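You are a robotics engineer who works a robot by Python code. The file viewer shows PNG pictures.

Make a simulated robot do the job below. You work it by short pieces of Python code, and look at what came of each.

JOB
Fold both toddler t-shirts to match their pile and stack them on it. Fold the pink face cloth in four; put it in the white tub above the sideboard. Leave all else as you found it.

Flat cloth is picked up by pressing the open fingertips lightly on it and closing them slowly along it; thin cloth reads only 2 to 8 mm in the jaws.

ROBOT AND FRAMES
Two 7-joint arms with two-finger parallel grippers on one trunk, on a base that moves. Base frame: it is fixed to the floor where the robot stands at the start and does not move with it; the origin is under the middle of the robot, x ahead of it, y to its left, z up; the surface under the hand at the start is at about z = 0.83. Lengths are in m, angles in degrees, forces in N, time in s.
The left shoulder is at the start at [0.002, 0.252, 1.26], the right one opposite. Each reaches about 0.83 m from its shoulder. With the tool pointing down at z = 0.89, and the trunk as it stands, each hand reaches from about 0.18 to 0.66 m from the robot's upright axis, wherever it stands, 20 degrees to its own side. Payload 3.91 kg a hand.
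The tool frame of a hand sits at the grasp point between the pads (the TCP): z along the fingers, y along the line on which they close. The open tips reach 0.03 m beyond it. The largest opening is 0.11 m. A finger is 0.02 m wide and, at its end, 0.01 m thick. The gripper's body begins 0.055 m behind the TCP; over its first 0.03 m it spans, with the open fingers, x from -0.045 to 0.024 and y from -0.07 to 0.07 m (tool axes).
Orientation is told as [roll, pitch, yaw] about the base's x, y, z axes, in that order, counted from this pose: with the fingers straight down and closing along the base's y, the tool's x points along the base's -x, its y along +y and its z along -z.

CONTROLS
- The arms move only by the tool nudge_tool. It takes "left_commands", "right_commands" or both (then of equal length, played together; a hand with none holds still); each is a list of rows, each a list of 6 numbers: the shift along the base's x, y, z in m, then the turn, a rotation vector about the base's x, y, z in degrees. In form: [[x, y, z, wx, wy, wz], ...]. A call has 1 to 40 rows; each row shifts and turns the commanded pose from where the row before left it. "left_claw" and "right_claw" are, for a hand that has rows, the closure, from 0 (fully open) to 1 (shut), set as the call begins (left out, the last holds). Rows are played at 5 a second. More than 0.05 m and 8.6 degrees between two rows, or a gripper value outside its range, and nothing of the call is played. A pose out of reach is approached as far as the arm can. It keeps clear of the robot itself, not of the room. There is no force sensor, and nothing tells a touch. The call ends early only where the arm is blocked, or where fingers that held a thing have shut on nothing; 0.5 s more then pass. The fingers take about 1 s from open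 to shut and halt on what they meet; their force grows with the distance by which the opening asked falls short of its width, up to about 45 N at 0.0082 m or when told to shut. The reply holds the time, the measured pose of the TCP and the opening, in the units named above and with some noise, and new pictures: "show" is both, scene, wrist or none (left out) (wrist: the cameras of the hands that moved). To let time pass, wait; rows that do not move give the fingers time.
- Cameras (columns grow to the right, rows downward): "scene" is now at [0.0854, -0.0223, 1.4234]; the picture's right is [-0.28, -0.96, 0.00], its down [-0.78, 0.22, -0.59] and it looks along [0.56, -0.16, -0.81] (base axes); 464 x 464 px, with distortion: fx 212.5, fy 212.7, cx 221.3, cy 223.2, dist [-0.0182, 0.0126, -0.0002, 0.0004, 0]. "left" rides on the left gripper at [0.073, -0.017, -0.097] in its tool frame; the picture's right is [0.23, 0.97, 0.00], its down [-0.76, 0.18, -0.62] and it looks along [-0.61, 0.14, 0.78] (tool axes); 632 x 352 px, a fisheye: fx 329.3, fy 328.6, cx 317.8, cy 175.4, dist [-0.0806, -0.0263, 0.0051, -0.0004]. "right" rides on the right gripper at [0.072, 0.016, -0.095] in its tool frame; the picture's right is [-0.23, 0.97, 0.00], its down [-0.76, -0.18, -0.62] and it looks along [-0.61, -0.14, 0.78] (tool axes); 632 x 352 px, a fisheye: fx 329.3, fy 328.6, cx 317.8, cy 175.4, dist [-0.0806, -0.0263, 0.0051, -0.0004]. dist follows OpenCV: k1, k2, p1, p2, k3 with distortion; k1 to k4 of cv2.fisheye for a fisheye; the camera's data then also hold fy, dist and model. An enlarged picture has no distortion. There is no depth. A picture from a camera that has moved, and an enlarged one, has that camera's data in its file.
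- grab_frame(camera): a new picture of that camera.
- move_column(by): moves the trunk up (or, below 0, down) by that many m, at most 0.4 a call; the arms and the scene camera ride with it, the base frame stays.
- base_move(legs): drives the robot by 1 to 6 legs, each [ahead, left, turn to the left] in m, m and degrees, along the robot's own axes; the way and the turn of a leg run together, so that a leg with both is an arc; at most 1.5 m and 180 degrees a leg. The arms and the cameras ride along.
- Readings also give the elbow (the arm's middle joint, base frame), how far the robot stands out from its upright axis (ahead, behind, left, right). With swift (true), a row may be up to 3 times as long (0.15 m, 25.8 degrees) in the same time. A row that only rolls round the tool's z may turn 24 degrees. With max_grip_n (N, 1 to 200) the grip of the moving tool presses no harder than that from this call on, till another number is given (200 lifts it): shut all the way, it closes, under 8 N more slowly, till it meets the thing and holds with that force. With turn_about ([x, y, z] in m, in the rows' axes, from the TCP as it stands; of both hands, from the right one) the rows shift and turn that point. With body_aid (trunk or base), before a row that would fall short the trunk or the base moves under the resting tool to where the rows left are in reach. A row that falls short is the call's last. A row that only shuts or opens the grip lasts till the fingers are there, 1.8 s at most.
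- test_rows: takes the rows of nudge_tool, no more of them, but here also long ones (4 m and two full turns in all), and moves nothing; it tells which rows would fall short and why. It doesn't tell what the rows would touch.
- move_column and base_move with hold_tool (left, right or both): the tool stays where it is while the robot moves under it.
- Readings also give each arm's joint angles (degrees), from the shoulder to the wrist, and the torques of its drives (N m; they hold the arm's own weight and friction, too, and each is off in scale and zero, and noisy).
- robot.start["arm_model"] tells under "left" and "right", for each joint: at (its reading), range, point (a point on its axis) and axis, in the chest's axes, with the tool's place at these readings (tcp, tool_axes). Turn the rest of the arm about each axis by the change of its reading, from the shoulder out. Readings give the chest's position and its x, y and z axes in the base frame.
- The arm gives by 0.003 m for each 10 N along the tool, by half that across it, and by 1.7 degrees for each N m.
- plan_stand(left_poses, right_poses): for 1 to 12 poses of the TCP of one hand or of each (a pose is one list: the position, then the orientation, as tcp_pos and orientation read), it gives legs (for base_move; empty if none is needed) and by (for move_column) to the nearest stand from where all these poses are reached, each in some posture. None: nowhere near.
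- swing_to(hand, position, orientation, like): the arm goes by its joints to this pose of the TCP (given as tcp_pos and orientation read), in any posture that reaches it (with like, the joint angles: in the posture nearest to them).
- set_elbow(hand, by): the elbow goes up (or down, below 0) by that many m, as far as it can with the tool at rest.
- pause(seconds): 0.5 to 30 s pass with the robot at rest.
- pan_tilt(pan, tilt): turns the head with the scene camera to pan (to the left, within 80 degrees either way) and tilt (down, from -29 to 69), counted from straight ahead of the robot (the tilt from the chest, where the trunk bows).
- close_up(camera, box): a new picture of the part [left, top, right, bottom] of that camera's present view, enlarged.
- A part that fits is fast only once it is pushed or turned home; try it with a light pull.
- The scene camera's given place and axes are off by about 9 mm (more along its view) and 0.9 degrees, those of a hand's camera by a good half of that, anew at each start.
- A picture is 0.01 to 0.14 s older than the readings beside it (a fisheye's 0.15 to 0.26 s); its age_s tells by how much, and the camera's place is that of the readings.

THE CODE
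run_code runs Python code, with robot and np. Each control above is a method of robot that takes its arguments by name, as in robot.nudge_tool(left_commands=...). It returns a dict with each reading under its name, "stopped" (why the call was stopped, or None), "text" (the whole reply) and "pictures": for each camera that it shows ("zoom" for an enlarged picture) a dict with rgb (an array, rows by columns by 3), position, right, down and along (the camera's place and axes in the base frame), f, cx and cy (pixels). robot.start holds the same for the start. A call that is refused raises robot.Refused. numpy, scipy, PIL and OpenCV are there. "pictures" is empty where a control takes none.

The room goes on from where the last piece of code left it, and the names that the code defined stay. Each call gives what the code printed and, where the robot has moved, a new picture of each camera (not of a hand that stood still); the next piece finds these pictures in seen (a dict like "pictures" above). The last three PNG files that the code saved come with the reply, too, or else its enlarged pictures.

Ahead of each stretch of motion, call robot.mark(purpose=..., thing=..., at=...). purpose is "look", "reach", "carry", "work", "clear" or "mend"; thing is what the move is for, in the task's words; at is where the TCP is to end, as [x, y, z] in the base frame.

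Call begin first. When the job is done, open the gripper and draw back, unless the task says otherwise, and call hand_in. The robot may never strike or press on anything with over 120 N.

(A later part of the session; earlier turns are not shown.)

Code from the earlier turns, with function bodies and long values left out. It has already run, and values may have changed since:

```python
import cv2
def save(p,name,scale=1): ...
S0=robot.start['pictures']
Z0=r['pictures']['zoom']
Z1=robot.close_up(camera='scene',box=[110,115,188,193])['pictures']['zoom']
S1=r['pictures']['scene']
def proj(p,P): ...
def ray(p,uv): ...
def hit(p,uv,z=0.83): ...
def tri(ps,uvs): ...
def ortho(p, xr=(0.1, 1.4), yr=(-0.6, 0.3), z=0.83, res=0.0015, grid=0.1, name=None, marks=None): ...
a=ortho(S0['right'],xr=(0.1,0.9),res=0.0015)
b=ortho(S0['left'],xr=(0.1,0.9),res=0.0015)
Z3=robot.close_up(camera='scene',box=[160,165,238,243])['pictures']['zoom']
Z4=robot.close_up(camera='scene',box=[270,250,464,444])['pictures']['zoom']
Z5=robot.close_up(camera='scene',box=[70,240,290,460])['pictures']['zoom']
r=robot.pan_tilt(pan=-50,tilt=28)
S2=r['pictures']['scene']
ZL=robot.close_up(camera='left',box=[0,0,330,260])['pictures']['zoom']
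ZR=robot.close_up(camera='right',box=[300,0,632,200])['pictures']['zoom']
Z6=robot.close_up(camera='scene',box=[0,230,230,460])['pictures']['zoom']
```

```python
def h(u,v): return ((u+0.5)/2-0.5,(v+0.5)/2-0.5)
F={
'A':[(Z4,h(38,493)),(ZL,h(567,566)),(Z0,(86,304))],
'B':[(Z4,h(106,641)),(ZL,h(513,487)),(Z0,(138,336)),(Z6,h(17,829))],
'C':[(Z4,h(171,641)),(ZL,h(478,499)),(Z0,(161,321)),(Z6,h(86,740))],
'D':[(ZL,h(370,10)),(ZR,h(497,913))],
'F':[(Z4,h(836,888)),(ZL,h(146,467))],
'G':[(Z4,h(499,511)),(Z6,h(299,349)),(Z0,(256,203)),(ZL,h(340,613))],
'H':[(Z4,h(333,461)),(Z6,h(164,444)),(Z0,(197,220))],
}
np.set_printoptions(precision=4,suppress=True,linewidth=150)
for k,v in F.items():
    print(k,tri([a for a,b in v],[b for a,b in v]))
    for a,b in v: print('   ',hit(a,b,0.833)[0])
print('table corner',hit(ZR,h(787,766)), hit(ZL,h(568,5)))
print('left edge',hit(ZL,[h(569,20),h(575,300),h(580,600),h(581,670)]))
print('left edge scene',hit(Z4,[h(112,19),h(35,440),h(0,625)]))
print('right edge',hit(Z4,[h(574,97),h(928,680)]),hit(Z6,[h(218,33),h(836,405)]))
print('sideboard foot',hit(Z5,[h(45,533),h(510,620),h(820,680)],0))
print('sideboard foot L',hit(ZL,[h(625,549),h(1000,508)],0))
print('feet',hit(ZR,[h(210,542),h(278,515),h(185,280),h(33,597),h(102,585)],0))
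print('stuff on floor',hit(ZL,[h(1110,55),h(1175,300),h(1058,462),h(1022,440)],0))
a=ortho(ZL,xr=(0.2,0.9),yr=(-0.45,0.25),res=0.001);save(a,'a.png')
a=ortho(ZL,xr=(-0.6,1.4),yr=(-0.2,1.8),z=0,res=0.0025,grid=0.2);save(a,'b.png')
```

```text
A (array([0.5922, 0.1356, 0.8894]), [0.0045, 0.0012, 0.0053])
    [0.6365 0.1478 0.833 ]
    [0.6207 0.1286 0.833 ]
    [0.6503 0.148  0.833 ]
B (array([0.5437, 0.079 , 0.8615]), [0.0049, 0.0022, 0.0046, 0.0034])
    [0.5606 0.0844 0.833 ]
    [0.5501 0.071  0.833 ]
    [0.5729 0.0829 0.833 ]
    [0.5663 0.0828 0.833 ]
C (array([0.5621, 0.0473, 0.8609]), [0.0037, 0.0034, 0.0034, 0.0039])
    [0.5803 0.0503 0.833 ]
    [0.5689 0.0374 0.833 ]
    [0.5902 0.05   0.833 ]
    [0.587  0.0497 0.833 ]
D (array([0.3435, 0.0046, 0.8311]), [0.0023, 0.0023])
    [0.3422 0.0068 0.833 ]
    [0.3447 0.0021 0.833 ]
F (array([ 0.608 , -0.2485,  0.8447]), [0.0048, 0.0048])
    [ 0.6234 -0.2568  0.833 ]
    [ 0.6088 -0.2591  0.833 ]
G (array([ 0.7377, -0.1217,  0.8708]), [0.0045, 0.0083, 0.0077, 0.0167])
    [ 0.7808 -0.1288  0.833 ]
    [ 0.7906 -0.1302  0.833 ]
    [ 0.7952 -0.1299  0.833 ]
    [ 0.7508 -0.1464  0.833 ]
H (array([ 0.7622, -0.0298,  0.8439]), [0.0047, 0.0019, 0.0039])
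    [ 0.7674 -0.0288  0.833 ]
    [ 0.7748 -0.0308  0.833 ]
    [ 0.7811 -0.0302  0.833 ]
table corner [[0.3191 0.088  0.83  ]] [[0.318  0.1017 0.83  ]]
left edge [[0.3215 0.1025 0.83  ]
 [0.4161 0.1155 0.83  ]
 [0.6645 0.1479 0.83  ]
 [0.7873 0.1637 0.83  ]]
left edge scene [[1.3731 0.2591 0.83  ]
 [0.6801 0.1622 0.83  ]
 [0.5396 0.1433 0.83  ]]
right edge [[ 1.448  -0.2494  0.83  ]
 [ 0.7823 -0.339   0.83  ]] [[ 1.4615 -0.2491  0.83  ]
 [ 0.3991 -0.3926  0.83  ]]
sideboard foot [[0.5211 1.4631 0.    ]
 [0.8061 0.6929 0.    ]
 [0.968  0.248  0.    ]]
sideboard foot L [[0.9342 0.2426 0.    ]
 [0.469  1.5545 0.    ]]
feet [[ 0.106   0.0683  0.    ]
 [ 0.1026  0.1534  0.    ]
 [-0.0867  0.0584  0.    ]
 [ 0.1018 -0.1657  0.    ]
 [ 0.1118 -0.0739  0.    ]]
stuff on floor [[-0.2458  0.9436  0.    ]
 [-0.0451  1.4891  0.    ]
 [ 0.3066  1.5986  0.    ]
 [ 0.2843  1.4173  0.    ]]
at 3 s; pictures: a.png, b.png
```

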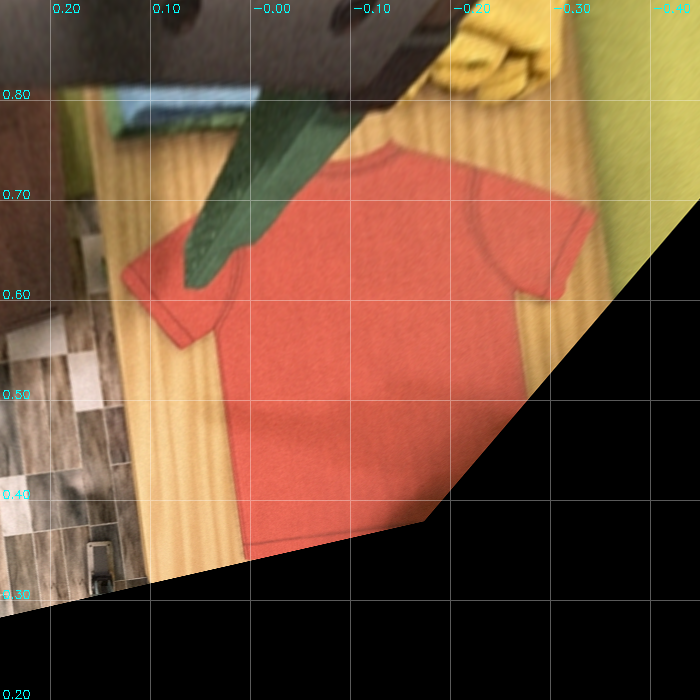

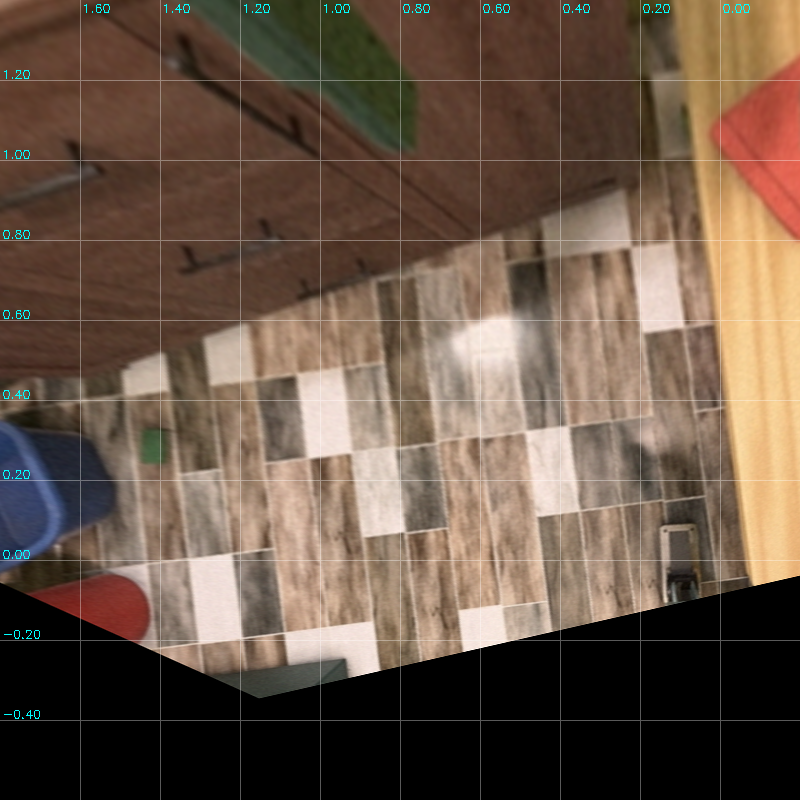

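```python
from scipy.spatial.transform import Rotation as Rot, Slerp
for s in (S0['scene'],S1,S2): print(s['position'],s['along'])
R0=np.diag([-1.,1,-1])
def o2R(o): return Rot.from_euler('xyz',o,degrees=True).as_matrix()@R0
def R2o(R): return Rot.from_matrix(R@R0).as_euler('xyz',degrees=True)
last=r
def pose(h,rr=None):
    rr=rr or last
    return np.array(rr[h+'_tcp_pos']),o2R(rr[h+'_orientation'])
def rows_between(p0,R_0,p1,R_1,n):
    w=Rot.from_matrix(R_1@R_0.T).as_rotvec(degrees=True)
    return [list(np.r_[(p1-p0)/n,w/n]) for i in range(n)]
def try_pose(h,p,o):
    p0,Ra=pose(h);rows=rows_between(p0,Ra,np.array(p),o2R(o),10)
    t=robot.test_rows(**{h+'_commands':rows})
    return t['text']
for h_,p,o in [('left',[0.28,0.07,0.865],[0,0,90]),('left',[0.28,0.07,0.865],[0,0,-90]),('left',[0.62,0.07,0.865],[0,0,-90]),('left',[0.62,0.07,0.865],[0,0,90]),('left',[0.68,0.07,0.865],[0,0,-90]),
   ('right',[0.36,-0.19,0.865],[0,0,90]),('right',[0.36,-0.19,0.865],[0,0,-90]),('right',[0.60,-0.19,0.865],[0,0,90]),('right',[0.60,-0.19,0.865],[0,0,-90])]:
    print(h_,p,o,try_pose(h_,p,o))
print(robot.plan_stand(left_poses=[[0.68,0.07,0.865,0,0,-90],[0.28,0.07,0.865,0,0,-90]])['text'])
print('pile',hit(Z1,[h(245,757),h(143,465),h(620,340),h(745,605),h(780,517),h(700,376)],0.865))
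print('pile bottom',hit(Z1,[h(232,797),h(752,678)],0.83))
```

```text
[ 0.0854 -0.0223  1.4234] [ 0.5631 -0.1627 -0.8102]
[0.0991 0.0527 1.4802] [ 0.8132  0.4697 -0.3436]
[ 0.074  -0.0784  1.466 ] [ 0.5683 -0.6763 -0.4687]
left [0.28, 0.07, 0.865] [0, 0, 90] every row is in reach
left [0.28, 0.07, 0.865] [0, 0, -90] every row is in reach
left [0.62, 0.07, 0.865] [0, 0, -90] left hand would fall short: row 9, 10 (row 9: the arm is stretched; short by 0.023 m and 8.0 degrees; the last pose is in reach with the trunk moved by -0.1 m; with body_aid the robot looks for a place from which the rows are in reach)
left [0.62, 0.07, 0.865] [0, 0, 90] left hand would fall short: row 9, 10 (row 9: the arm is stretched; short by 0.023 m and 10.0 degrees; the last pose is in reach with the trunk moved by -0.1 m; with body_aid the robot looks for a place from which the rows are in reach)
left [0.68, 0.07, 0.865] [0, 0, -90] left hand would fall short: row 6, 7, 8, 9, 10 (row 6: the arm is stretched; short by 0.006 m and 2.0 degrees; the last pose is in reach with the trunk moved by -0.15 m; with body_aid the robot looks for a place from which the rows are in reach)
right [0.36, -0.19, 0.865] [0, 0, 90] every row is in reach
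right [0.36, -0.19, 0.865] [0, 0, -90] every row is in reach
right [0.6, -0.19, 0.865] [0, 0, 90] every row is in reach
right [0.6, -0.19, 0.865] [0, 0, -90] every row is in reach
legs: [[0.075, 0.15, 0.0], [0.0, 0.0, -30.0]]
by: -0.1
pile [[ 0.7729  0.1427  0.865 ]
 [ 0.9411  0.1726  0.865 ]
 [ 0.9703 -0.0018  0.865 ]
 [ 0.8035 -0.0245  0.865 ]
 [ 0.8477 -0.0435  0.865 ]
 [ 0.9391 -0.0278  0.865 ]]
pile bottom [[ 0.7968  0.158   0.83  ]
 [ 0.8081 -0.0211  0.83  ]]
at 3 s; pictures: scene
```

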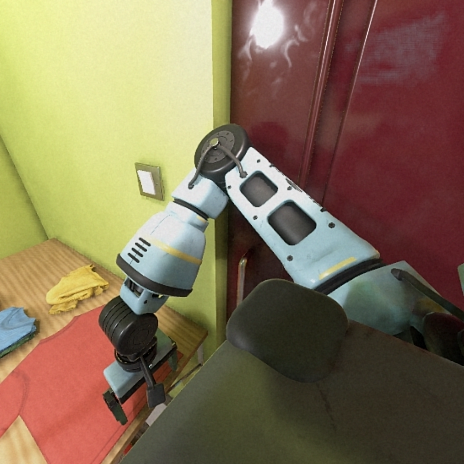

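```python
robot.mark(purpose='reach',thing='red toddler t-shirt',at=[0.55,-0.05,0.96])
r=robot.pan_tilt(pan=0,tilt=31)
S3=r['pictures']['scene']
Z7=robot.close_up(camera='scene',box=[130,180,380,430])['pictures']['zoom']
r=robot.base_move(legs=[[0.144,0.67,-82.1]]);last=r
print(r['text'])
S4=r['pictures']['scene'];save(S4,'b.png',2);save(S3,'a.png',2)
```

```text
time: 11.5
left_tcp_pos: [0.7668, -0.1132, 1.042]
left_orientation: [-0.3, -0.2, -80.5]
left_opening: 0.1101
left_joint angles: [87.5, 29.7, -79.7, 78.3, 81.0, -93.5, 47.4]
left_joint torques: [21.05, 1.12, 7.43, -0.69, -0.01, 0.12, 0.0]
left_elbow: [0.9332, 0.147, 1.2161]
right_tcp_pos: [0.3982, 0.0279, 0.9622]
right_orientation: [0.3, -0.3, -80.2]
right_opening: 0.1101
right_joint angles: [121.9, 24.3, -141.3, 123.2, 89.2, -44.4, 88.6]
right_joint torques: [16.68, -0.85, 6.15, 0.65, -0.05, -0.42, -0.19]
right_elbow: [0.179, 0.028, 1.371]
trunk travel left (down, up): [-0.514, 0.0]
robot x, y, heading: [0.4941, 0.3794, -80.3]
stands out: [0.58, 0.28, 0.47, 0.45]
chest position: [0.4935, 0.3978, 1.2627]
chest axes: [[0.1666, -0.9788, -0.1191], [0.9858, 0.1678, 0.0002], [0.0198, -0.1175, 0.9929]]
head pan, tilt: [0.0, 31.0]
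cut short: leg 1
at 11 s; pictures: scene, right, left, b.png, a.png
```

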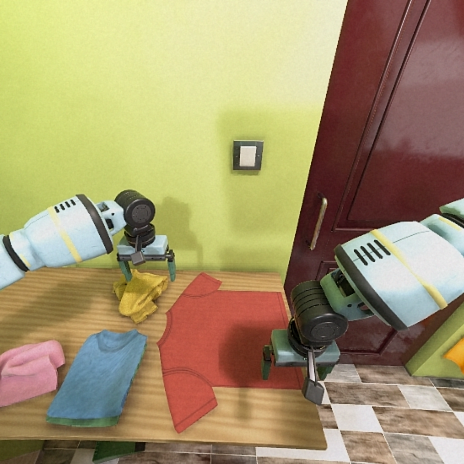

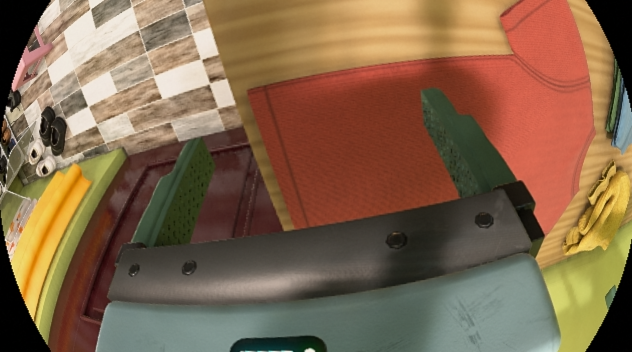

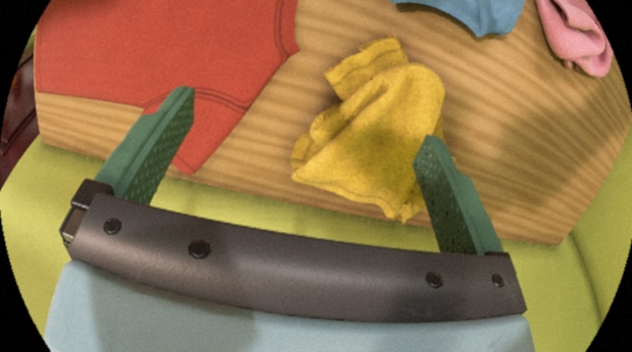

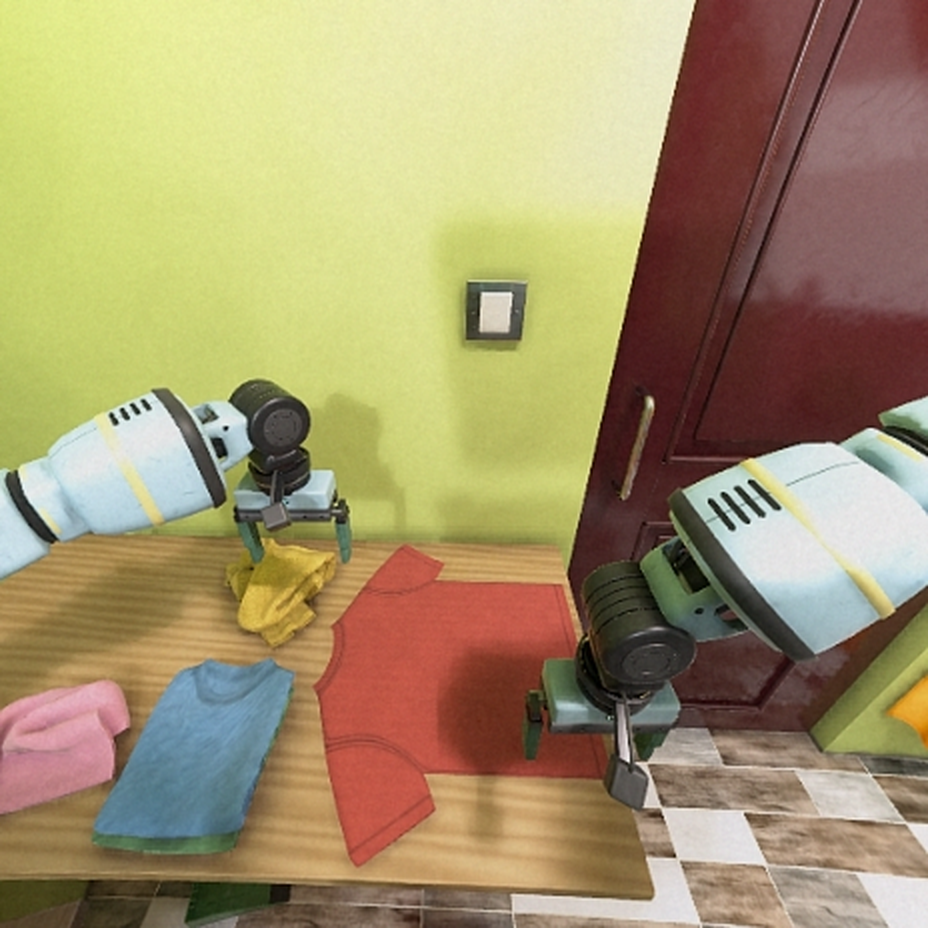

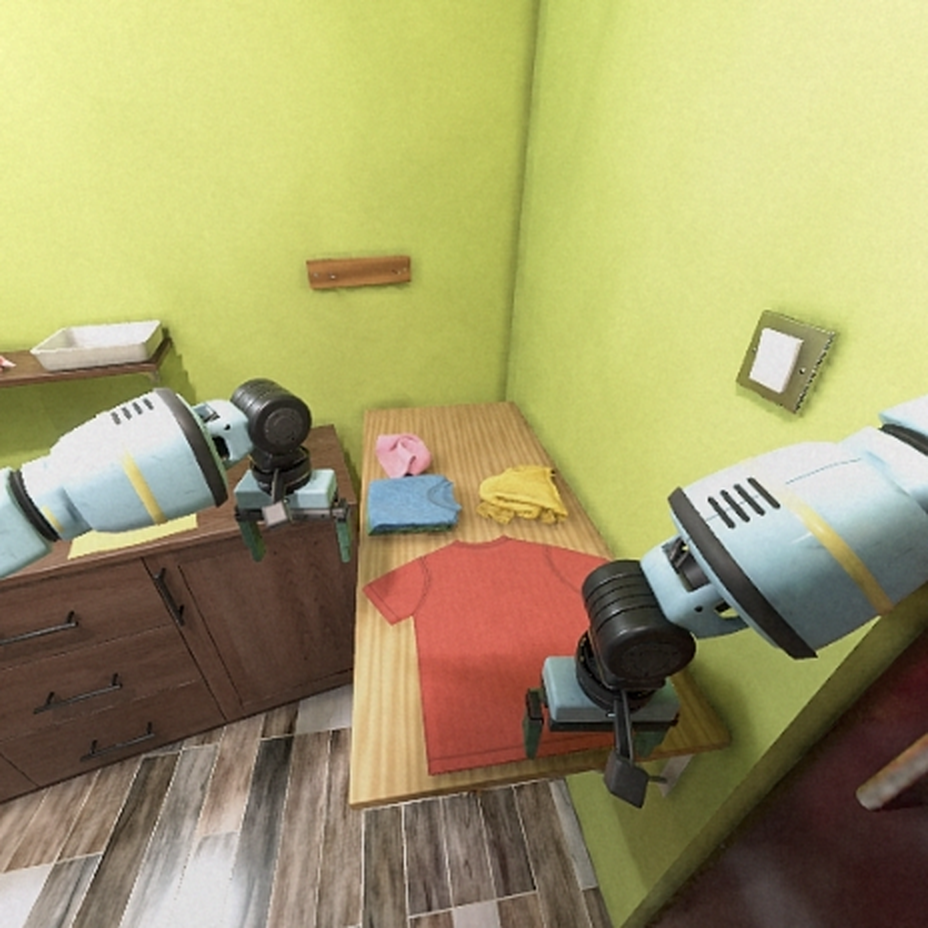

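```python
print(r['stopped'])
Z8=robot.close_up(camera='scene',box=[130,250,340,460])['pictures']['zoom']
Z9=robot.close_up(camera='scene',box=[0,260,200,460])['pictures']['zoom']
L4=seen['left'];R4=seen['right']
save(Z8,'a.png',2);save(L4,'b.png',2);save(R4,'c.png',2)
```

```text
None
at 11 s; pictures: a.png, b.png, c.png
```

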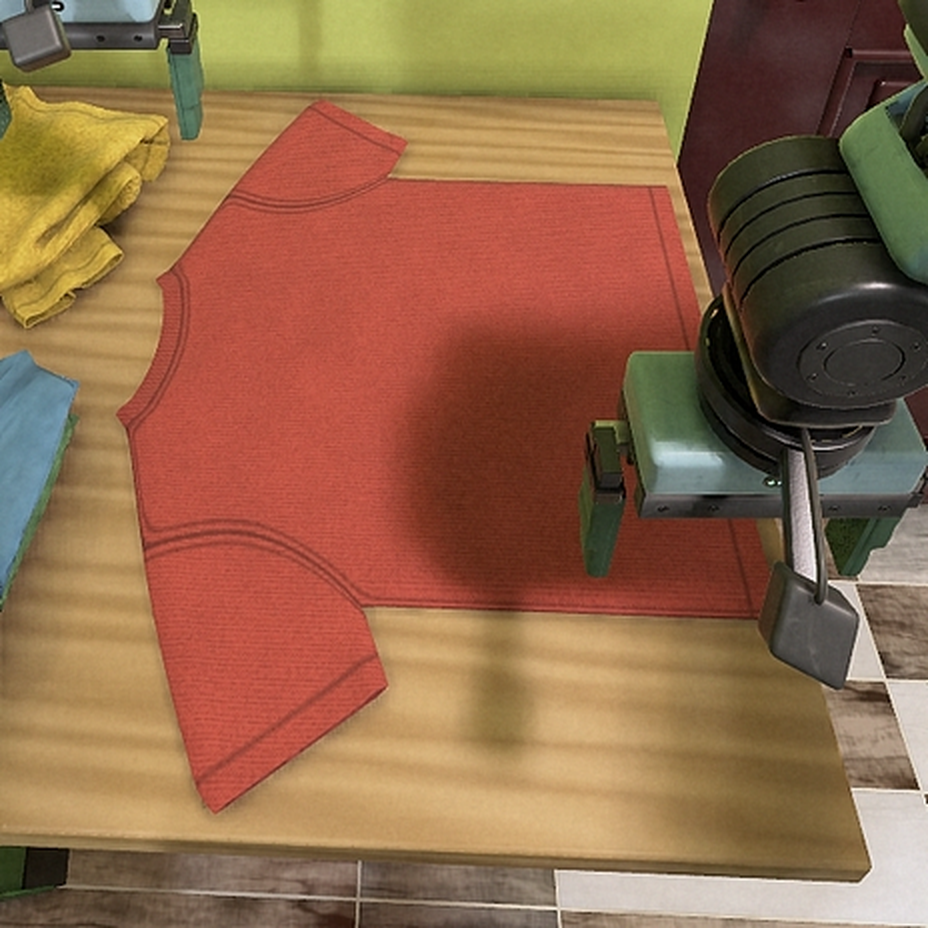

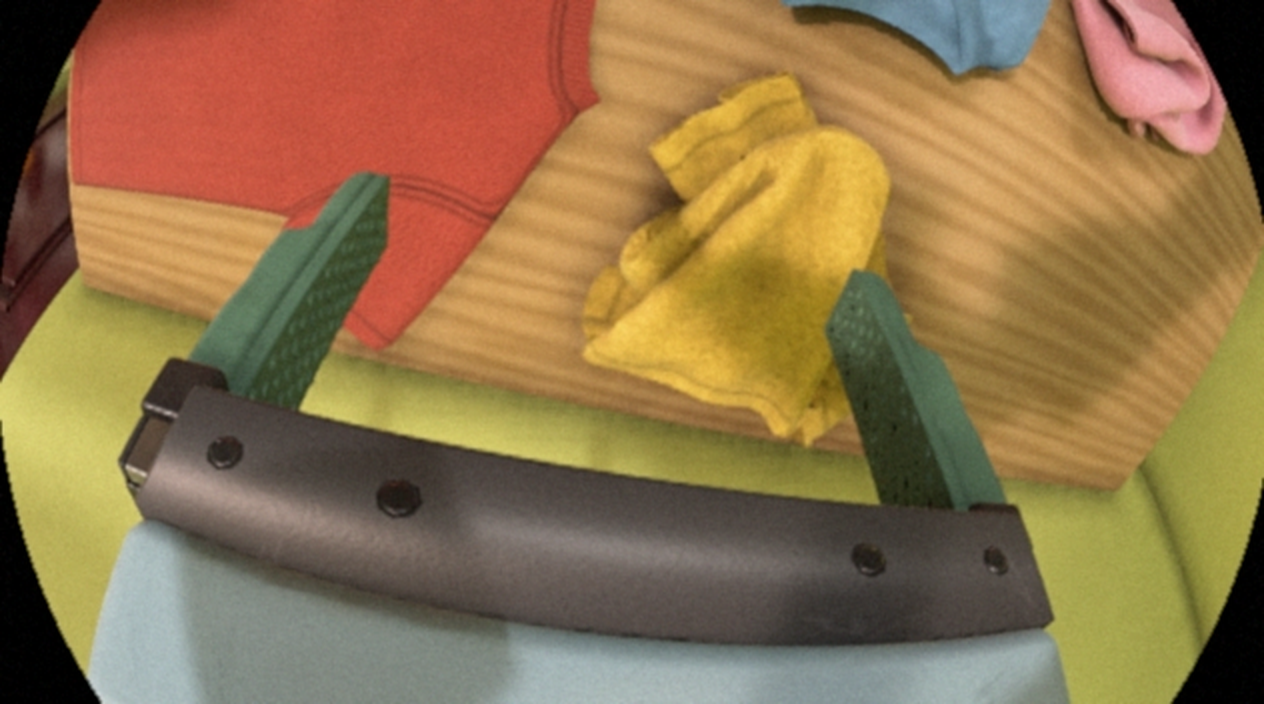

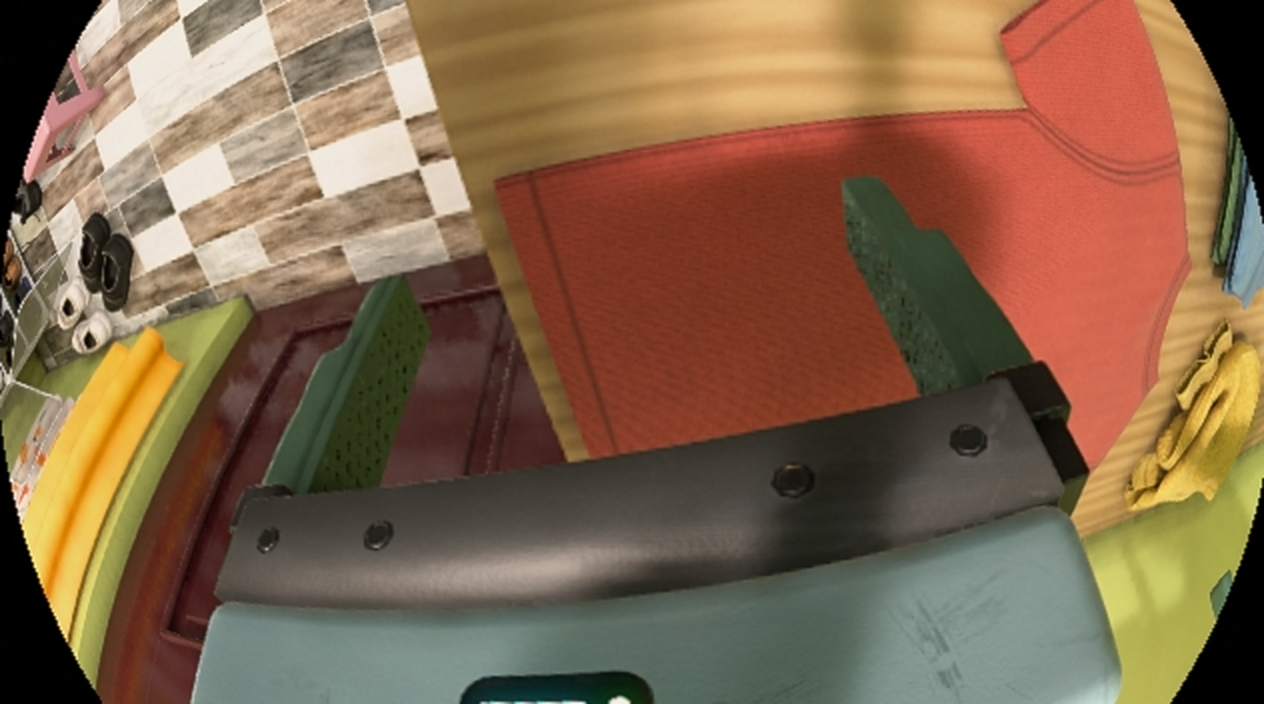

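```python
save(Z7,'a.png',2);save(Z9,'b.png',2);save(S0['right'],'c.png',2)
```

```text
at 11 s; pictures: a.png, b.png, c.png
```

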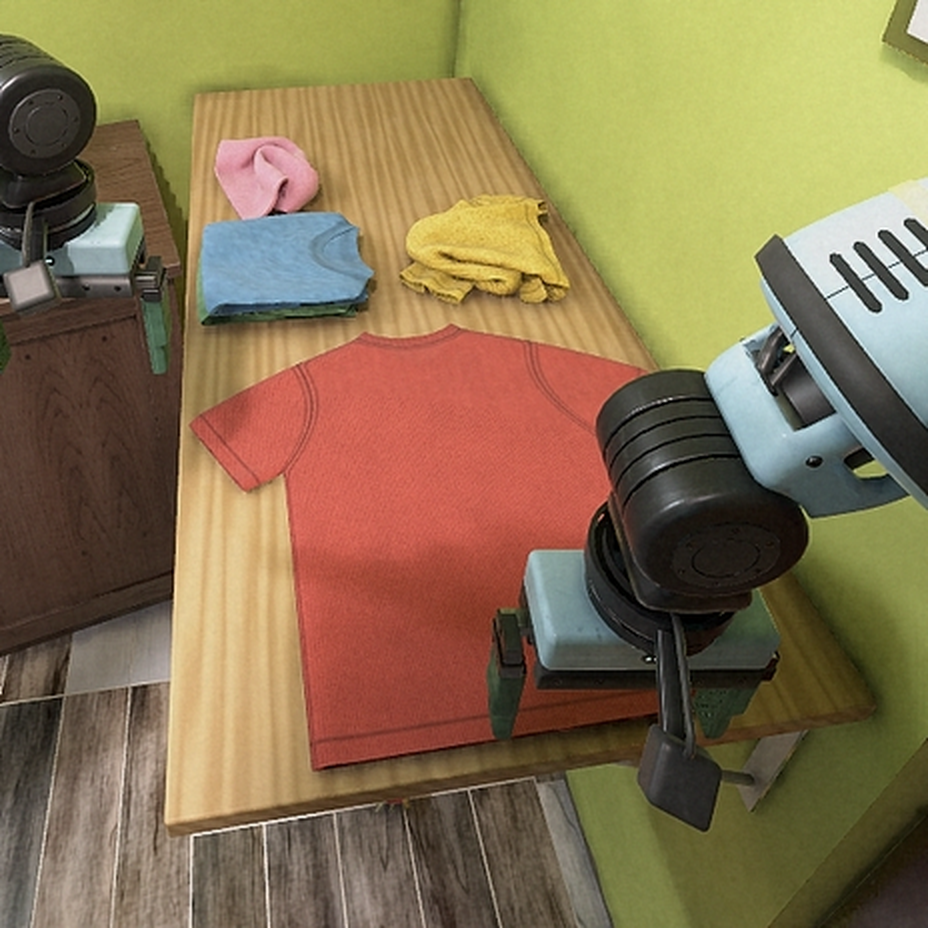

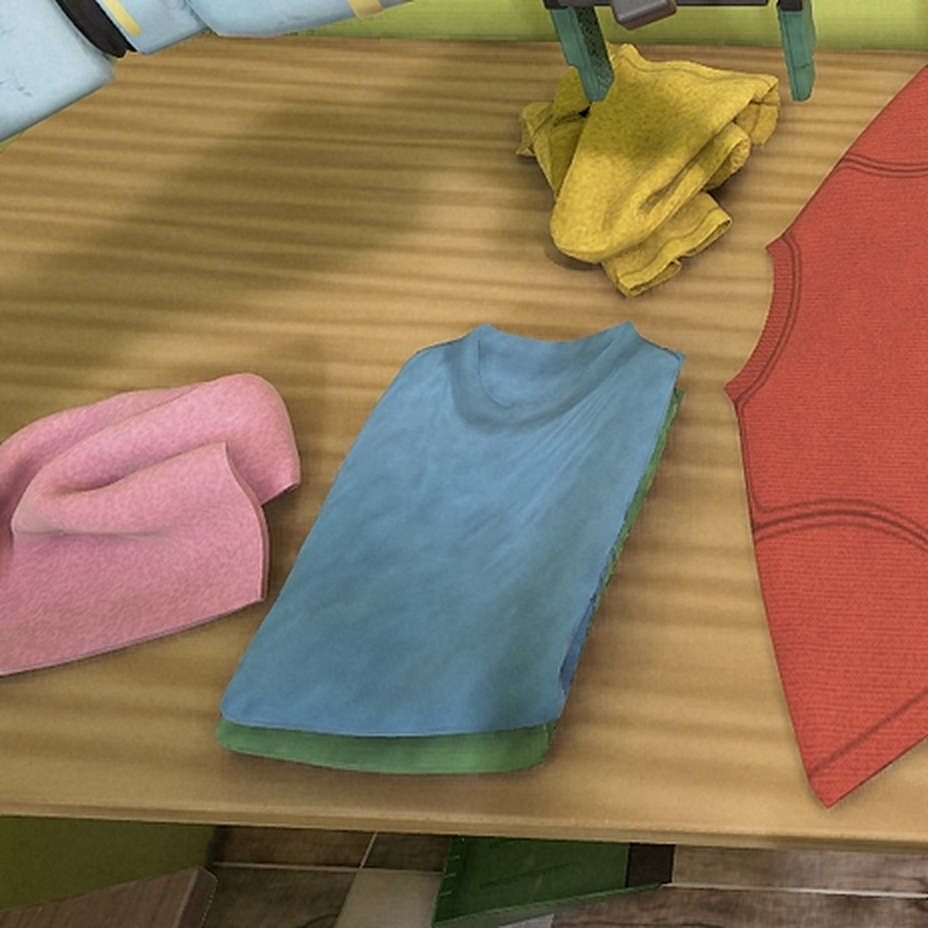

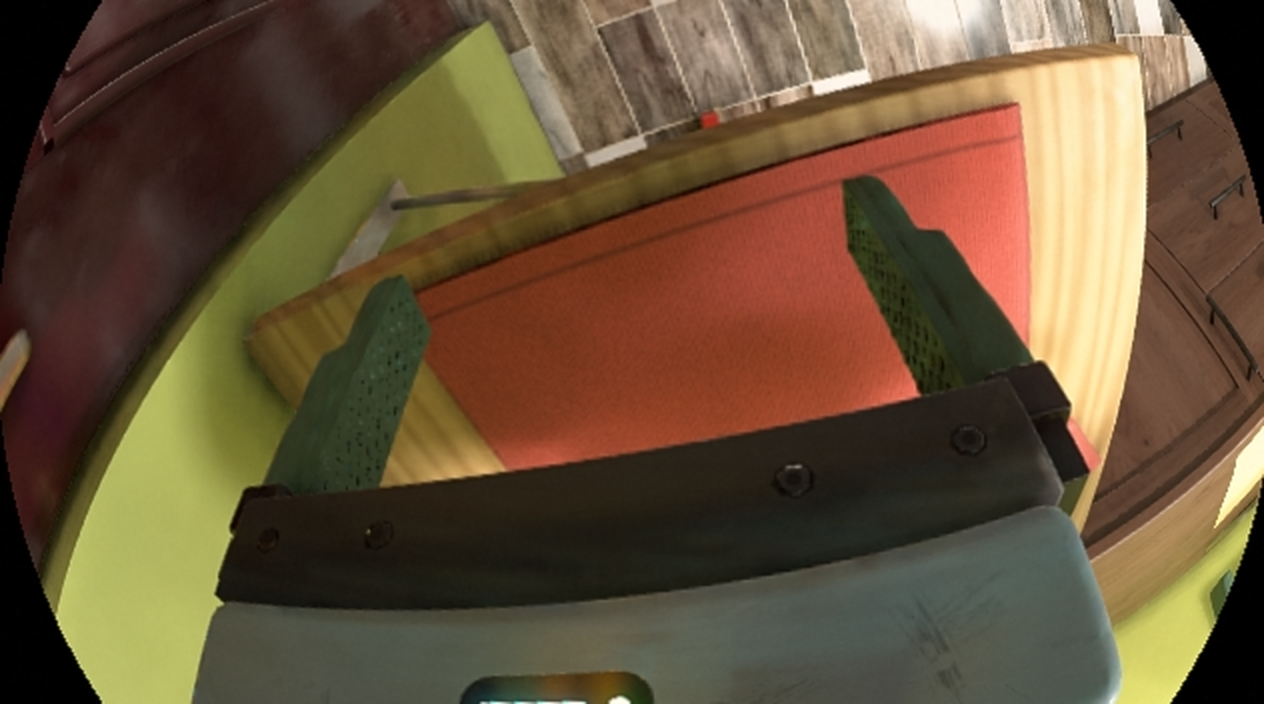

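```python
from scipy.optimize import least_squares
R00=S0['right']
obs={
'A':[('s',Z4,h(38,493)),('l',ZL,h(567,566)),('s',Z0,(86,304)),('s',Z8,h(215,813)),('s',Z9,h(828,807)),('s',Z7,h(190,425))],
'B':[('s',Z4,h(106,641)),('l',ZL,h(513,487)),('s',Z0,(138,336)),('s',Z6,h(17,829)),('s',Z8,h(387,685)),('s',Z7,h(247,491)),('r',R4,h(1001,33))],
'C':[('s',Z4,h(171,641)),('l',ZL,h(478,499)),('s',Z0,(161,321)),('s',Z6,h(86,740)),('s',Z8,h(363,606)),('s',Z7,h(284,473)),('r',R4,h(1027,109))],
'D':[('l',ZL,h(370,10)),('r',ZR,h(497,913)),('s',Z7,h(312,769)),('r',R4,h(496,180)),('r',R00,h(1018,103))],
'F':[('s',Z4,h(836,888)),('l',ZL,h(146,467)),('s',Z8,h(388,178)),('l',L4,h(288,215))],
'G':[('s',Z4,h(499,511)),('s',Z6,h(299,349)),('s',Z0,(256,203)),('s',Z8,h(157,278)),('s',Z7,h(453,324)),('s',Z9,h(766,248)),('l',L4,h(599,98)),('r',R4,h(1157,380))],
'H':[('s',Z4,h(333,461)),('s',Z6,h(164,444)),('s',Z0,(197,220)),('s',Z8,h(116,414)),('s',Z7,h(364,332)),('s',Z9,h(724,388)),('r',R4,h(1190,262))],
'I':[('s',Z8,h(667,187)),('l',L4,h(74,183)),('s',Z6,h(737,510))],
'J':[('s',Z8,h(319,100)),('l',L4,h(378,349))],
'K':[('s',Z8,h(407,140)),('l',ZL,h(77,445))],
'T1':[('s',Z7,h(166,822)),('s',Z8,h(871,866)),('r',R00,h(1138,57))],
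'T2':[('s',Z8,h(658,101)),('s',Z7,h(876,706)),('s',Z6,h(836,405)),('r',R00,h(246,338)),('l',L4,h(82,284))],
'T3':[('s',Z7,h(470,78)),('s',Z4,h(574,96)),('s',Z6,h(218,33)),('l',L4,h(1118,489))],
'T4':[('s',Z7,h(195,93)),('s',Z4,h(112,19))],
}
def corr(p,c):
    B=np.stack([p['right'],p['down'],p['along']],1)
    u,s_,vt=np.linalg.svd(B);B=u@vt
    B2=B@Rot.from_rotvec(c[3:]).as_matrix()
    q=dict(p);q['position']=p['position']+B@c[:3];q['right'],q['down'],q['along']=B2.T
    return q
pl,Rl=pose('left');pr,Rr=pose('right')
fixed=[('l',L4,h(388,177),pl+Rl@[0.01,-0.055,0.03]),('l',L4,h(387,243),pl+Rl@[-0.01,-0.055,0.03]),('l',L4,h(854,271),pl+Rl@[0.01,0.055,0.03]),('l',L4,h(826,327),pl+Rl@[-0.01,0.055,0.03]),
('r',R4,h(407,279),pr+Rr@[0.01,-0.055,0.03]),('r',R4,h(430,327),pr+Rr@[-0.01,-0.055,0.03]),('r',R4,h(843,182),pr+Rr@[0.01,0.055,0.03]),('r',R4,h(848,245),pr+Rr@[-0.01,0.055,0.03])]
fixs=[('s',Z8,h(598,576),pr+Rr@[0.01,0.06,0.03]),('s',Z8,h(848,576),pr+Rr@[0.01,-0.06,0.03]),('s',Z9,h(597,100),pl+Rl@[0.01,0.06,0.03]),('s',Z9,h(802,100),pl+Rl@[0.01,-0.06,0.03])]
for c,p,uv,P in fixed+fixs: print(c,proj(p,P)[0]-uv)
names=list(obs)
x0=np.r_[np.zeros(18),0.83,np.concatenate([hit(obs[k][0][1],obs[k][0][2])[0,:2] for k in names])]
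def resid(x):
    C={'s':x[0:6],'l':x[6:12],'r':x[12:18]};o=[]
    for i,k in enumerate(names):
        P=np.r_[x[19+2*i:21+2*i],x[18]+(0 if k[0]=='T' else 0.002)]
        for c,p,uv in obs[k]:
            o+=list((proj(corr(p,C[c]),P)[0]-uv)/(1.5 if c!='s' else 1.0))
    for c,p,uv,P in fixed: o+=list((proj(corr(p,C[c]),P)[0]-uv)/2.5)
    for c,p,uv,P in fixs: o+=list((proj(corr(p,C[c]),P)[0]-uv)/3)
    o+=list(x[0:3]/0.007)+list(x[3:6]/0.012)
    for j in (6,12): o+=list(x[j:j+3]/0.004)+list(x[j+3:j+6]/0.007)
    return np.array(o)
sol=least_squares(resid,x0,loss='soft_l1',x_scale=0.01)
x=sol.x;CAL={'scene':x[0:6],'left':x[6:12],'right':x[12:18]}
print(CAL,x[18]);print(np.round(resid(x),1))
PT={k:x[19+2*i:21+2*i] for i,k in enumerate(names)}
for k in PT: print(k,PT[k])
for a,b in [('T1','T4'),('T2','T3'),('D','C'),('I','F')]:
    d=PT[b]-PT[a];print(a,b,np.degrees(np.arctan2(d[1],d[0])),np.linalg.norm(d))
```

```text
l [6.7814 1.5578]
l [5.2442 6.5526]
l [7.7465 2.1576]
l [6.1849 6.4129]
r [-1.7877 -3.5057]
r [2.4916 5.1168]
r [16.551  -3.4642]
r [16.0928  3.4487]
s [1.839  6.5589]
s [-0.1718  6.5679]
s [11.4086  9.522 ]
s [9.0981 9.3934]
{'scene': array([ 0.0037,  0.0073,  0.0083, -0.0106,  0.0048,  0.0007]), 'left': array([ 0.0031,  0.0017, -0.0015, -0.0066,  0.0063,  0.0028]), 'right': array([ 0.0034,  0.0013, -0.014 , -0.0036, -0.0033,  0.0011])} 0.8311585999275701
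[ 0.3  0.5  1.1  0.6 -0.2  0.5 -0.1 -0.2 -0.3  0.  -0.1  0.2  0.8  0.2 -0.  -0.  -1.1 -0.2 -0.  -0.5 -0.1  0.  -0.3  0.4 -0.6 -0.5  0.2  0.   0.3
  0.1 -0.8 -1.7  0.3  0.1  0.4 -0.3  0.2  0.1 -0.1 -0.9  0.2 -0.1 -1.   0.3  0.1  0.2 -0.7 -2.2 -0.2  0.3 -1.3  0.5 -1.5  0.1  0.  -0.5  1.   0.7
  0.4  0.8  0.3  0.8  0.2 -0.3  0.   0.8 -0.9 -0.1  0.4 -0.2  2.7  0.3  1.   0.1  0.2  0.1 -1.1  0.7 -0.8 -0.6  0.4 -0.6  0.  -0.2  0.3 -0.3  1.4
  1.1  0.2  0.7  0.2 -0.5  0.2 -0.7  1.2  0.3  1.6  0.2 -0.3  0.3 -0.3 -0.2 -0.  -0.2  0.2 -0.1  0.4  0.1  0.6  0.2 -0.3 -1.   0.4  1.3 -1.8  0.7
  0.3  0.2  0.7 -0.3 -0.4  0.4 -0.  -0.1  0.3  0.2 -0.1  1.1  0.2 -0.6 -0.1 -0.9 -0.6  0.8 -0.6 -1.4 -1.   0.3  0.9 -1.5  2.1  0.9  0.3 -0.3  0.5
  1.3 -1.  -0.9 -1.4 -1.   1.1  0.1  0.8 -0.   0.5  1.   1.2 -0.9  0.4  0.1  0.8  0.4 -0.4 -0.9  0.9  0.4  0.9  0.3 -3.5 -0.5 -0.5  0.2]
A [0.6249 0.138 ]
B [0.552  0.0762]
C [0.5709 0.0434]
D [0.3435 0.0123]
F [ 0.6117 -0.2566]
G [ 0.7645 -0.1328]
H [ 0.7523 -0.0347]
I [ 0.3822 -0.283 ]
J [ 0.6876 -0.3334]
K [ 0.6031 -0.2987]
T1 [0.3165 0.1045]
T2 [ 0.382  -0.3859]
T3 [ 1.4052 -0.2501]
T4 [1.334  0.2417]
T1 T4 7.6812560962943675 1.0266860615406237
T2 T3 7.55978998941384 1.032165559519541
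D C 7.781647067365196 0.2295516244072349
I F 6.55229326434495 0.2310147031291605
at 11 s; pictures: none, as the robot has not moved
```

```python
def resid2(x):
    o=resid(x);o[-10]*=0.4;o[-4]*=0.4;o[-16]*=0.6
    return o
x=least_squares(resid2,x,loss='soft_l1',x_scale=0.01).x
CAL={'scene':x[0:6],'left':x[6:12],'right':x[12:18]};ZT=x[18];print(CAL,ZT)
PT={k:x[19+2*i:21+2*i] for i,k in enumerate(names)}
ANG=7.6
RW=Rot.from_euler('z',ANG-90,degrees=True).as_matrix()   # columns: a (toward wall), l (left), z
OW=np.array([PT['T1'][0],PT['T1'][1],0.831])
def W2B(p): return np.asarray(p,float)@RW.T+OW
def B2W(p): return (np.asarray(p,float)-OW)@RW
def cw(p,cam):
    q=corr(p,CAL[cam]);q['position']=B2W(q['position'])
    for k in ('right','down','along'): q[k]=q[k]@RW
    return q
for k in PT: print(k,B2W(np.r_[PT[k],0.831])[:2])
def wpose(h_,rr=None):
    p,R=pose(h_,rr);return B2W(p),RW.T@R
print(wpose('left')[0],wpose('right')[0],B2W([0.4941,0.3794,0.831]))
z1=cw(Z1,'scene');z9=cw(Z9,'scene');z7=cw(Z7,'scene')
print('collar R',tri([z1,z9],[h(780,517),h(631,321)]))
print('collar L',tri([z1,z9],[h(700,376),h(483,324)]))
print('blue near R',tri([z1,z9],[h(247,755),h(558,720)]))
print('blue near L',tri([z1,z9],[h(143,465),h(221,712)]))
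print('blue far L',tri([z1,z9],[h(620,340),h(415,352)]))
print('green near R',tri([z1,z9],[h(232,793),h(540,766)]))
a=ortho(cw(Z8,'scene'),xr=(-0.03,0.52),yr=(-0.05,0.5),z=0.002,res=0.0007,grid=0.05,name='a.png')
a=ortho(z9,xr=(-0.03,0.52),yr=(0.35,0.9),z=0.035,res=0.0007,grid=0.05,name='b.png')
```

```text
{'scene': array([ 0.0038,  0.0071,  0.0083, -0.0107,  0.0048,  0.0007]), 'left': array([ 0.0031,  0.0017, -0.0018, -0.0069,  0.0064,  0.0027]), 'right': array([ 0.0034,  0.0014, -0.0146, -0.0043, -0.0038,  0.0011])} 0.8313822841357089
A [0.0076 0.3101]
B [0.0592 0.2296]
C [0.0942 0.2441]
D [0.0948 0.0145]
F [0.3969 0.2448]
G [0.2944 0.4126]
H [0.1956 0.4136]
I [0.3927 0.0138]
J [0.483  0.3099]
K [0.4375 0.2307]
T1 [0. 0.]
T2 [0.4947 0.0001]
T3 [0.4953 1.0321]
T4 [-0.0015  1.0265]
[0.2753 0.4175 0.211 ] [0.0867 0.0708 0.1312] [-0.249   0.2124  0.    ]
collar R (array([0.2182, 0.4749, 0.0325]), [0.0003, 0.0003])
collar L (array([0.2159, 0.5697, 0.028 ]), [0.0003, 0.0003])
blue near R (array([0.0286, 0.4395, 0.0234]), [0.0005, 0.0005])
blue near L (array([0.0232, 0.594 , 0.0308]), [0.0006, 0.0006])
blue far L (array([0.1951, 0.601 , 0.0296]), [0.0009, 0.0009])
green near R (array([0.018 , 0.4487, 0.0025]), [0.0009, 0.0009])
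at 11 s; pictures: a.png, b.png
```

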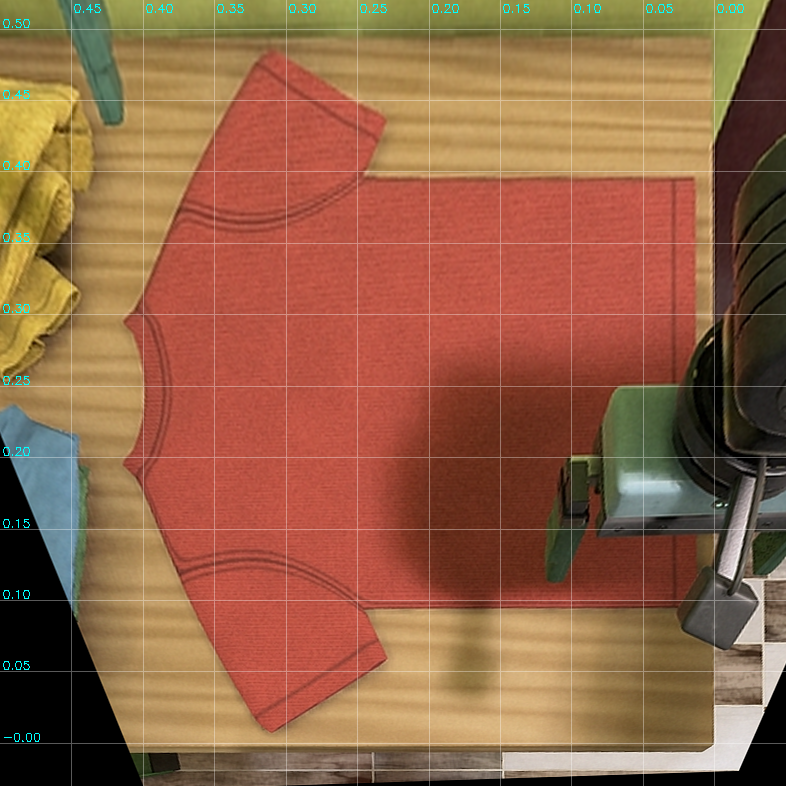

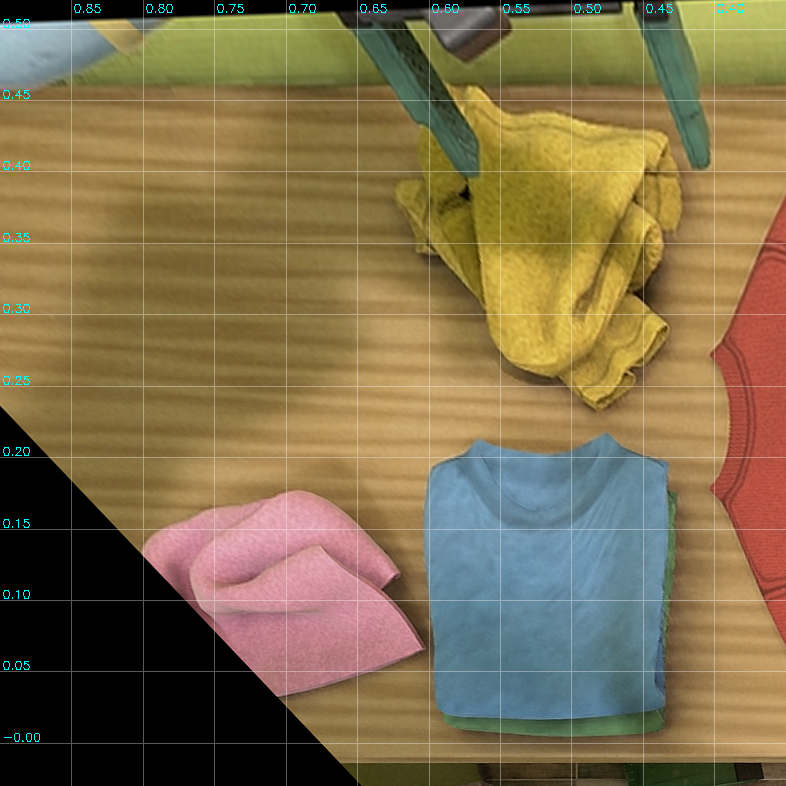

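```python
from scipy.interpolate import PchipInterpolator, CubicSpline
def RR(yaw=0,pitch=0,roll=0):
    # work frame: yaw about the fingers first, then lean (pitch>0: body leans to the wall; roll>0: body leans to the right)
    return Rot.from_euler('y',pitch,degrees=True).as_matrix()@Rot.from_euler('x',roll,degrees=True).as_matrix()@Rot.from_euler('z',yaw,degrees=True).as_matrix()@R0
def tip(a,l,z,R):   # pose whose fingertip middle is at (a,l,z)
    return (np.array([a,l,z],float)-R@[0,0,0.03],R)
CMD={k:wpose(k) for k in ('left','right')}
def sync(hs=('left','right')):
    for k in hs: CMD[k]=wpose(k)
def path(h_,keys,n,ts=None,ease=True,start=None):
    ks=[start or CMD[h_]]+list(keys)
    P=np.array([k[0]+k[1]@[0,0,0.03] for k in ks]);Rs=Rot.from_matrix(np.array([k[1] for k in ks]))
    if ts is None:
        d=np.linalg.norm(np.diff(P,axis=0),axis=1)/0.05+np.degrees((Rs[1:]*Rs[:-1].inv()).magnitude())/17+1e-3
        ts=np.r_[0,np.cumsum(d)]/d.sum()
    else: ts=np.r_[0,ts]/ts[-1]
    s=np.arange(1,n+1)/n
    if ease: s=0.55*s+0.45*(0.5-0.5*np.cos(np.pi*s))
    s=np.clip(s,0,1)
    f=PchipInterpolator(ts,P) if len(ks)>2 else (lambda t:P[0]+np.outer(t,P[1]-P[0]))
    RRs=Slerp(ts,Rs)(s).as_matrix()
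    return [(p-R@[0,0,0.03],R) for p,R in zip(f(s),RRs)]
def torows(h_,seq,start=None):
    p0,Ra=start or CMD[h_];o=[]
    for p,R in seq:
        o.append([float(v) for v in np.r_[RW@(p-p0),RW@Rot.from_matrix(R@Ra.T).as_rotvec(degrees=True)]]);p0,Ra=p,R
    return o
def test(left=None,right=None):
    kw={}
    if left: kw['left_commands']=torows('left',left)
    if right: kw['right_commands']=torows('right',right)
    print('max step',[(round(max(np.linalg.norm(r_[:3]) for r_ in v),3),round(max(np.linalg.norm(r_[3:]) for r_ in v),1)) for v in kw.values()],robot.test_rows(**kw)['text'])
def status(hs=('left','right')):
    for k in hs:
        p,R=wpose(k);e=p-CMD[k][0]
        print(k,'tip',p+R@[0,0,0.03],'err mm',np.round(e*1000,1),'rot',round(np.degrees(Rot.from_matrix(R@CMD[k][1].T).magnitude()),1),'open',last[k+'_opening'],'tq',last[k+'_joint torques'],'elb',np.round(B2W(last[k+'_elbow']),2))
def go(left=None,right=None,lo=None,ro=None,quiet=False,**kw):
    global last
    if left and right:
        n=max(len(left),len(right));left=left+[left[-1]]*(n-len(left));right=right+[right[-1]]*(n-len(right))
    if left: kw['left_commands']=torows('left',left)
    if right: kw['right_commands']=torows('right',right)
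    if lo is not None: kw['left_claw']=float(np.clip(1-lo/0.11,0,1))
    if ro is not None: kw['right_claw']=float(np.clip(1-ro/0.11,0,1))
    last=robot.nudge_tool(**kw)
    if left: CMD['left']=left[-1]
    if right: CMD['right']=right[-1]
    extra=[t for t in last['text'].split('\n') if not any(t.startswith(s) for s in ('time','left_','right_','trunk','robot x','stands','chest','head'))]
    if extra or last['stopped']: print('!!',last['stopped'],extra)
    if not quiet: print('t',last['time']);status([k for k,v in (('left',left),('right',right)) if v])
    return last
def mark(purpose,thing,p): robot.mark(purpose=purpose,thing=thing,at=[float(v) for v in W2B(p[0] if isinstance(p,tuple) else p)])
def hold(h_,n=1): return [CMD[h_]]*n
RL=RR(-90);RRt=RR(90)
L1=path('left',[tip(0.06,0.30,0.07,RR(-85)),tip(0.037,0.293,0.012,RL)],15)
R1=path('right',[tip(0.107,0.036,0.06,RR(85)),tip(0.107,0.036,0.012,RRt)],15)
test(L1,R1)
L2=path('left',[tip(-0.013,0.293,0.01,RL),tip(0.03,0.293,0.08,RR(-90,10)),tip(0.15,0.293,0.09,RR(-90,25)),tip(0.24,0.293,0.02,RR(-90,40))],15,start=L1[-1])
R2=path('right',[tip(0.057,0.036,0.01,RRt),tip(0.07,0.036,0.03,RR(90,10)),tip(0.11,0.036,0.04,RR(90,25)),tip(0.16,0.036,0.02,RR(90,40))],15,start=R1[-1])
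test(L1+L2,R1+R2)
```

```text
max step [(np.float64(0.026), np.float64(8.3)), (np.float64(0.017), np.float64(8.4))] every row is in reach
max step [(np.float64(0.035), np.float64(8.3)), (np.float64(0.018), np.float64(8.4))] left hand would fall short: row 28, 29, 30 (row 28: the arm is stretched; short by 0.013 m and 1.0 degrees; the last pose is in reach with the trunk moved by -0.2 m; with body_aid the robot looks for a place from which the rows are in reach)
at 11 s; pictures: scene
```

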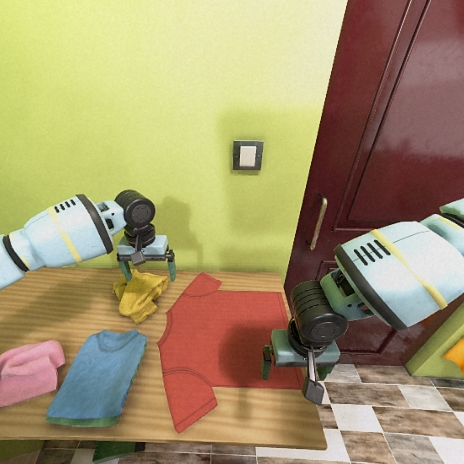

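```python
mark('reach','red toddler t-shirt, near sleeve and hem',L1[-1])
last=robot.move_column(by=-0.1,hold_tool='both');print(last['text'])
sync()
L1=path('left',[tip(0.06,0.30,0.07,RR(-85)),tip(0.037,0.293,0.012,RL)],15)
R1=path('right',[tip(0.107,0.036,0.06,RR(85)),tip(0.107,0.036,0.012,RRt)],15)
test(L1+L2,R1+R2)
```

```text
time: 13.4
left_tcp_pos: [0.7679, -0.1131, 1.0433]
left_orientation: [-0.3, -0.4, -80.6]
left_opening: 0.1101
left_joint angles: [109.8, 34.3, -68.6, 93.6, 86.4, -108.1, 57.6]
left_joint torques: [20.02, 0.62, 7.38, -0.97, 0.01, 0.09, 0.1]
left_elbow: [0.9662, 0.105, 1.1371]
right_tcp_pos: [0.3984, 0.0277, 0.9635]
right_orientation: [0.3, -0.6, -80.3]
right_opening: 0.1101
right_joint angles: [153.4, 33.6, -130.3, 138.1, 100.3, -56.4, 90.3]
right_joint torques: [13.33, -2.91, 6.49, -1.2, 0.02, -0.41, -0.28]
right_elbow: [0.136, 0.015, 1.3169]
trunk travel left (down, up): [-0.414, 0.1]
robot x, y, heading: [0.4942, 0.3794, -80.3]
stands out: [0.58, 0.28, 0.49, 0.5]
chest position: [0.5039, 0.3394, 1.1618]
chest axes: [[0.1518, -0.8922, -0.4255], [0.9858, 0.1677, 0.0], [0.0714, -0.4194, 0.905]]
head pan, tilt: [0.0, 31.1]
max step [(np.float64(0.035), np.float64(8.3)), (np.float64(0.018), np.float64(8.4))] every row is in reach
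at 13 s; pictures: scene
```

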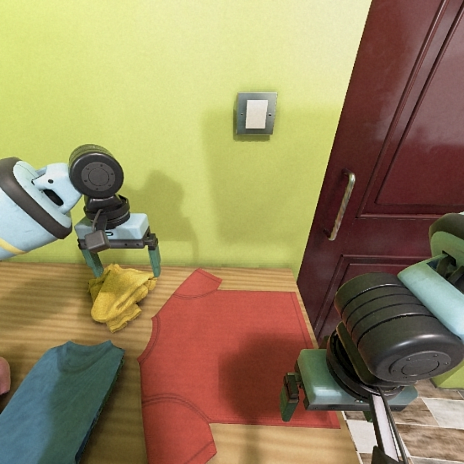

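```python
last=robot.pan_tilt(pan=0,tilt=56)
print(B2W(last['pictures']['scene']['position']),last['pictures']['scene']['along'],last['head pan, tilt'])
S5=last['pictures']['scene']
ortho(cw(S5,'scene'),xr=(-0.1,0.52),yr=(-0.1,0.7),z=0.002,res=0.001,grid=0.05,name='a.png')
go(L1,R1,lo=0.045,ro=0.045)
```

```text
[-0.0652  0.2218  0.4751] [ 0.0943 -0.5524 -0.8282] [0.0, 55.9]
!! None ["left joints allow a turn about the tool's z of: [190.0, -160.0]", "right joints allow a turn about the tool's z of: [170.0, -170.0]"]
t 18.2
left tip [0.0375 0.2928 0.0105] err mm [ 0.5 -0.5 -1.5] rot 0.5 open 0.0444 tq [13.72, 0.95, 5.9, 0.48, 0.01, 0.21, -0.01] elb [0.1  0.59 0.24]
right tip [0.1073 0.0358 0.0114] err mm [ 0.2 -0.1 -0.6] rot 0.4 open 0.0453 tq [13.37, -1.69, 6.23, 1.5, -0.09, -0.32, -0.12] elb [ 0.08 -0.24  0.37]
at 18 s; pictures: scene, right, left, a.png
```

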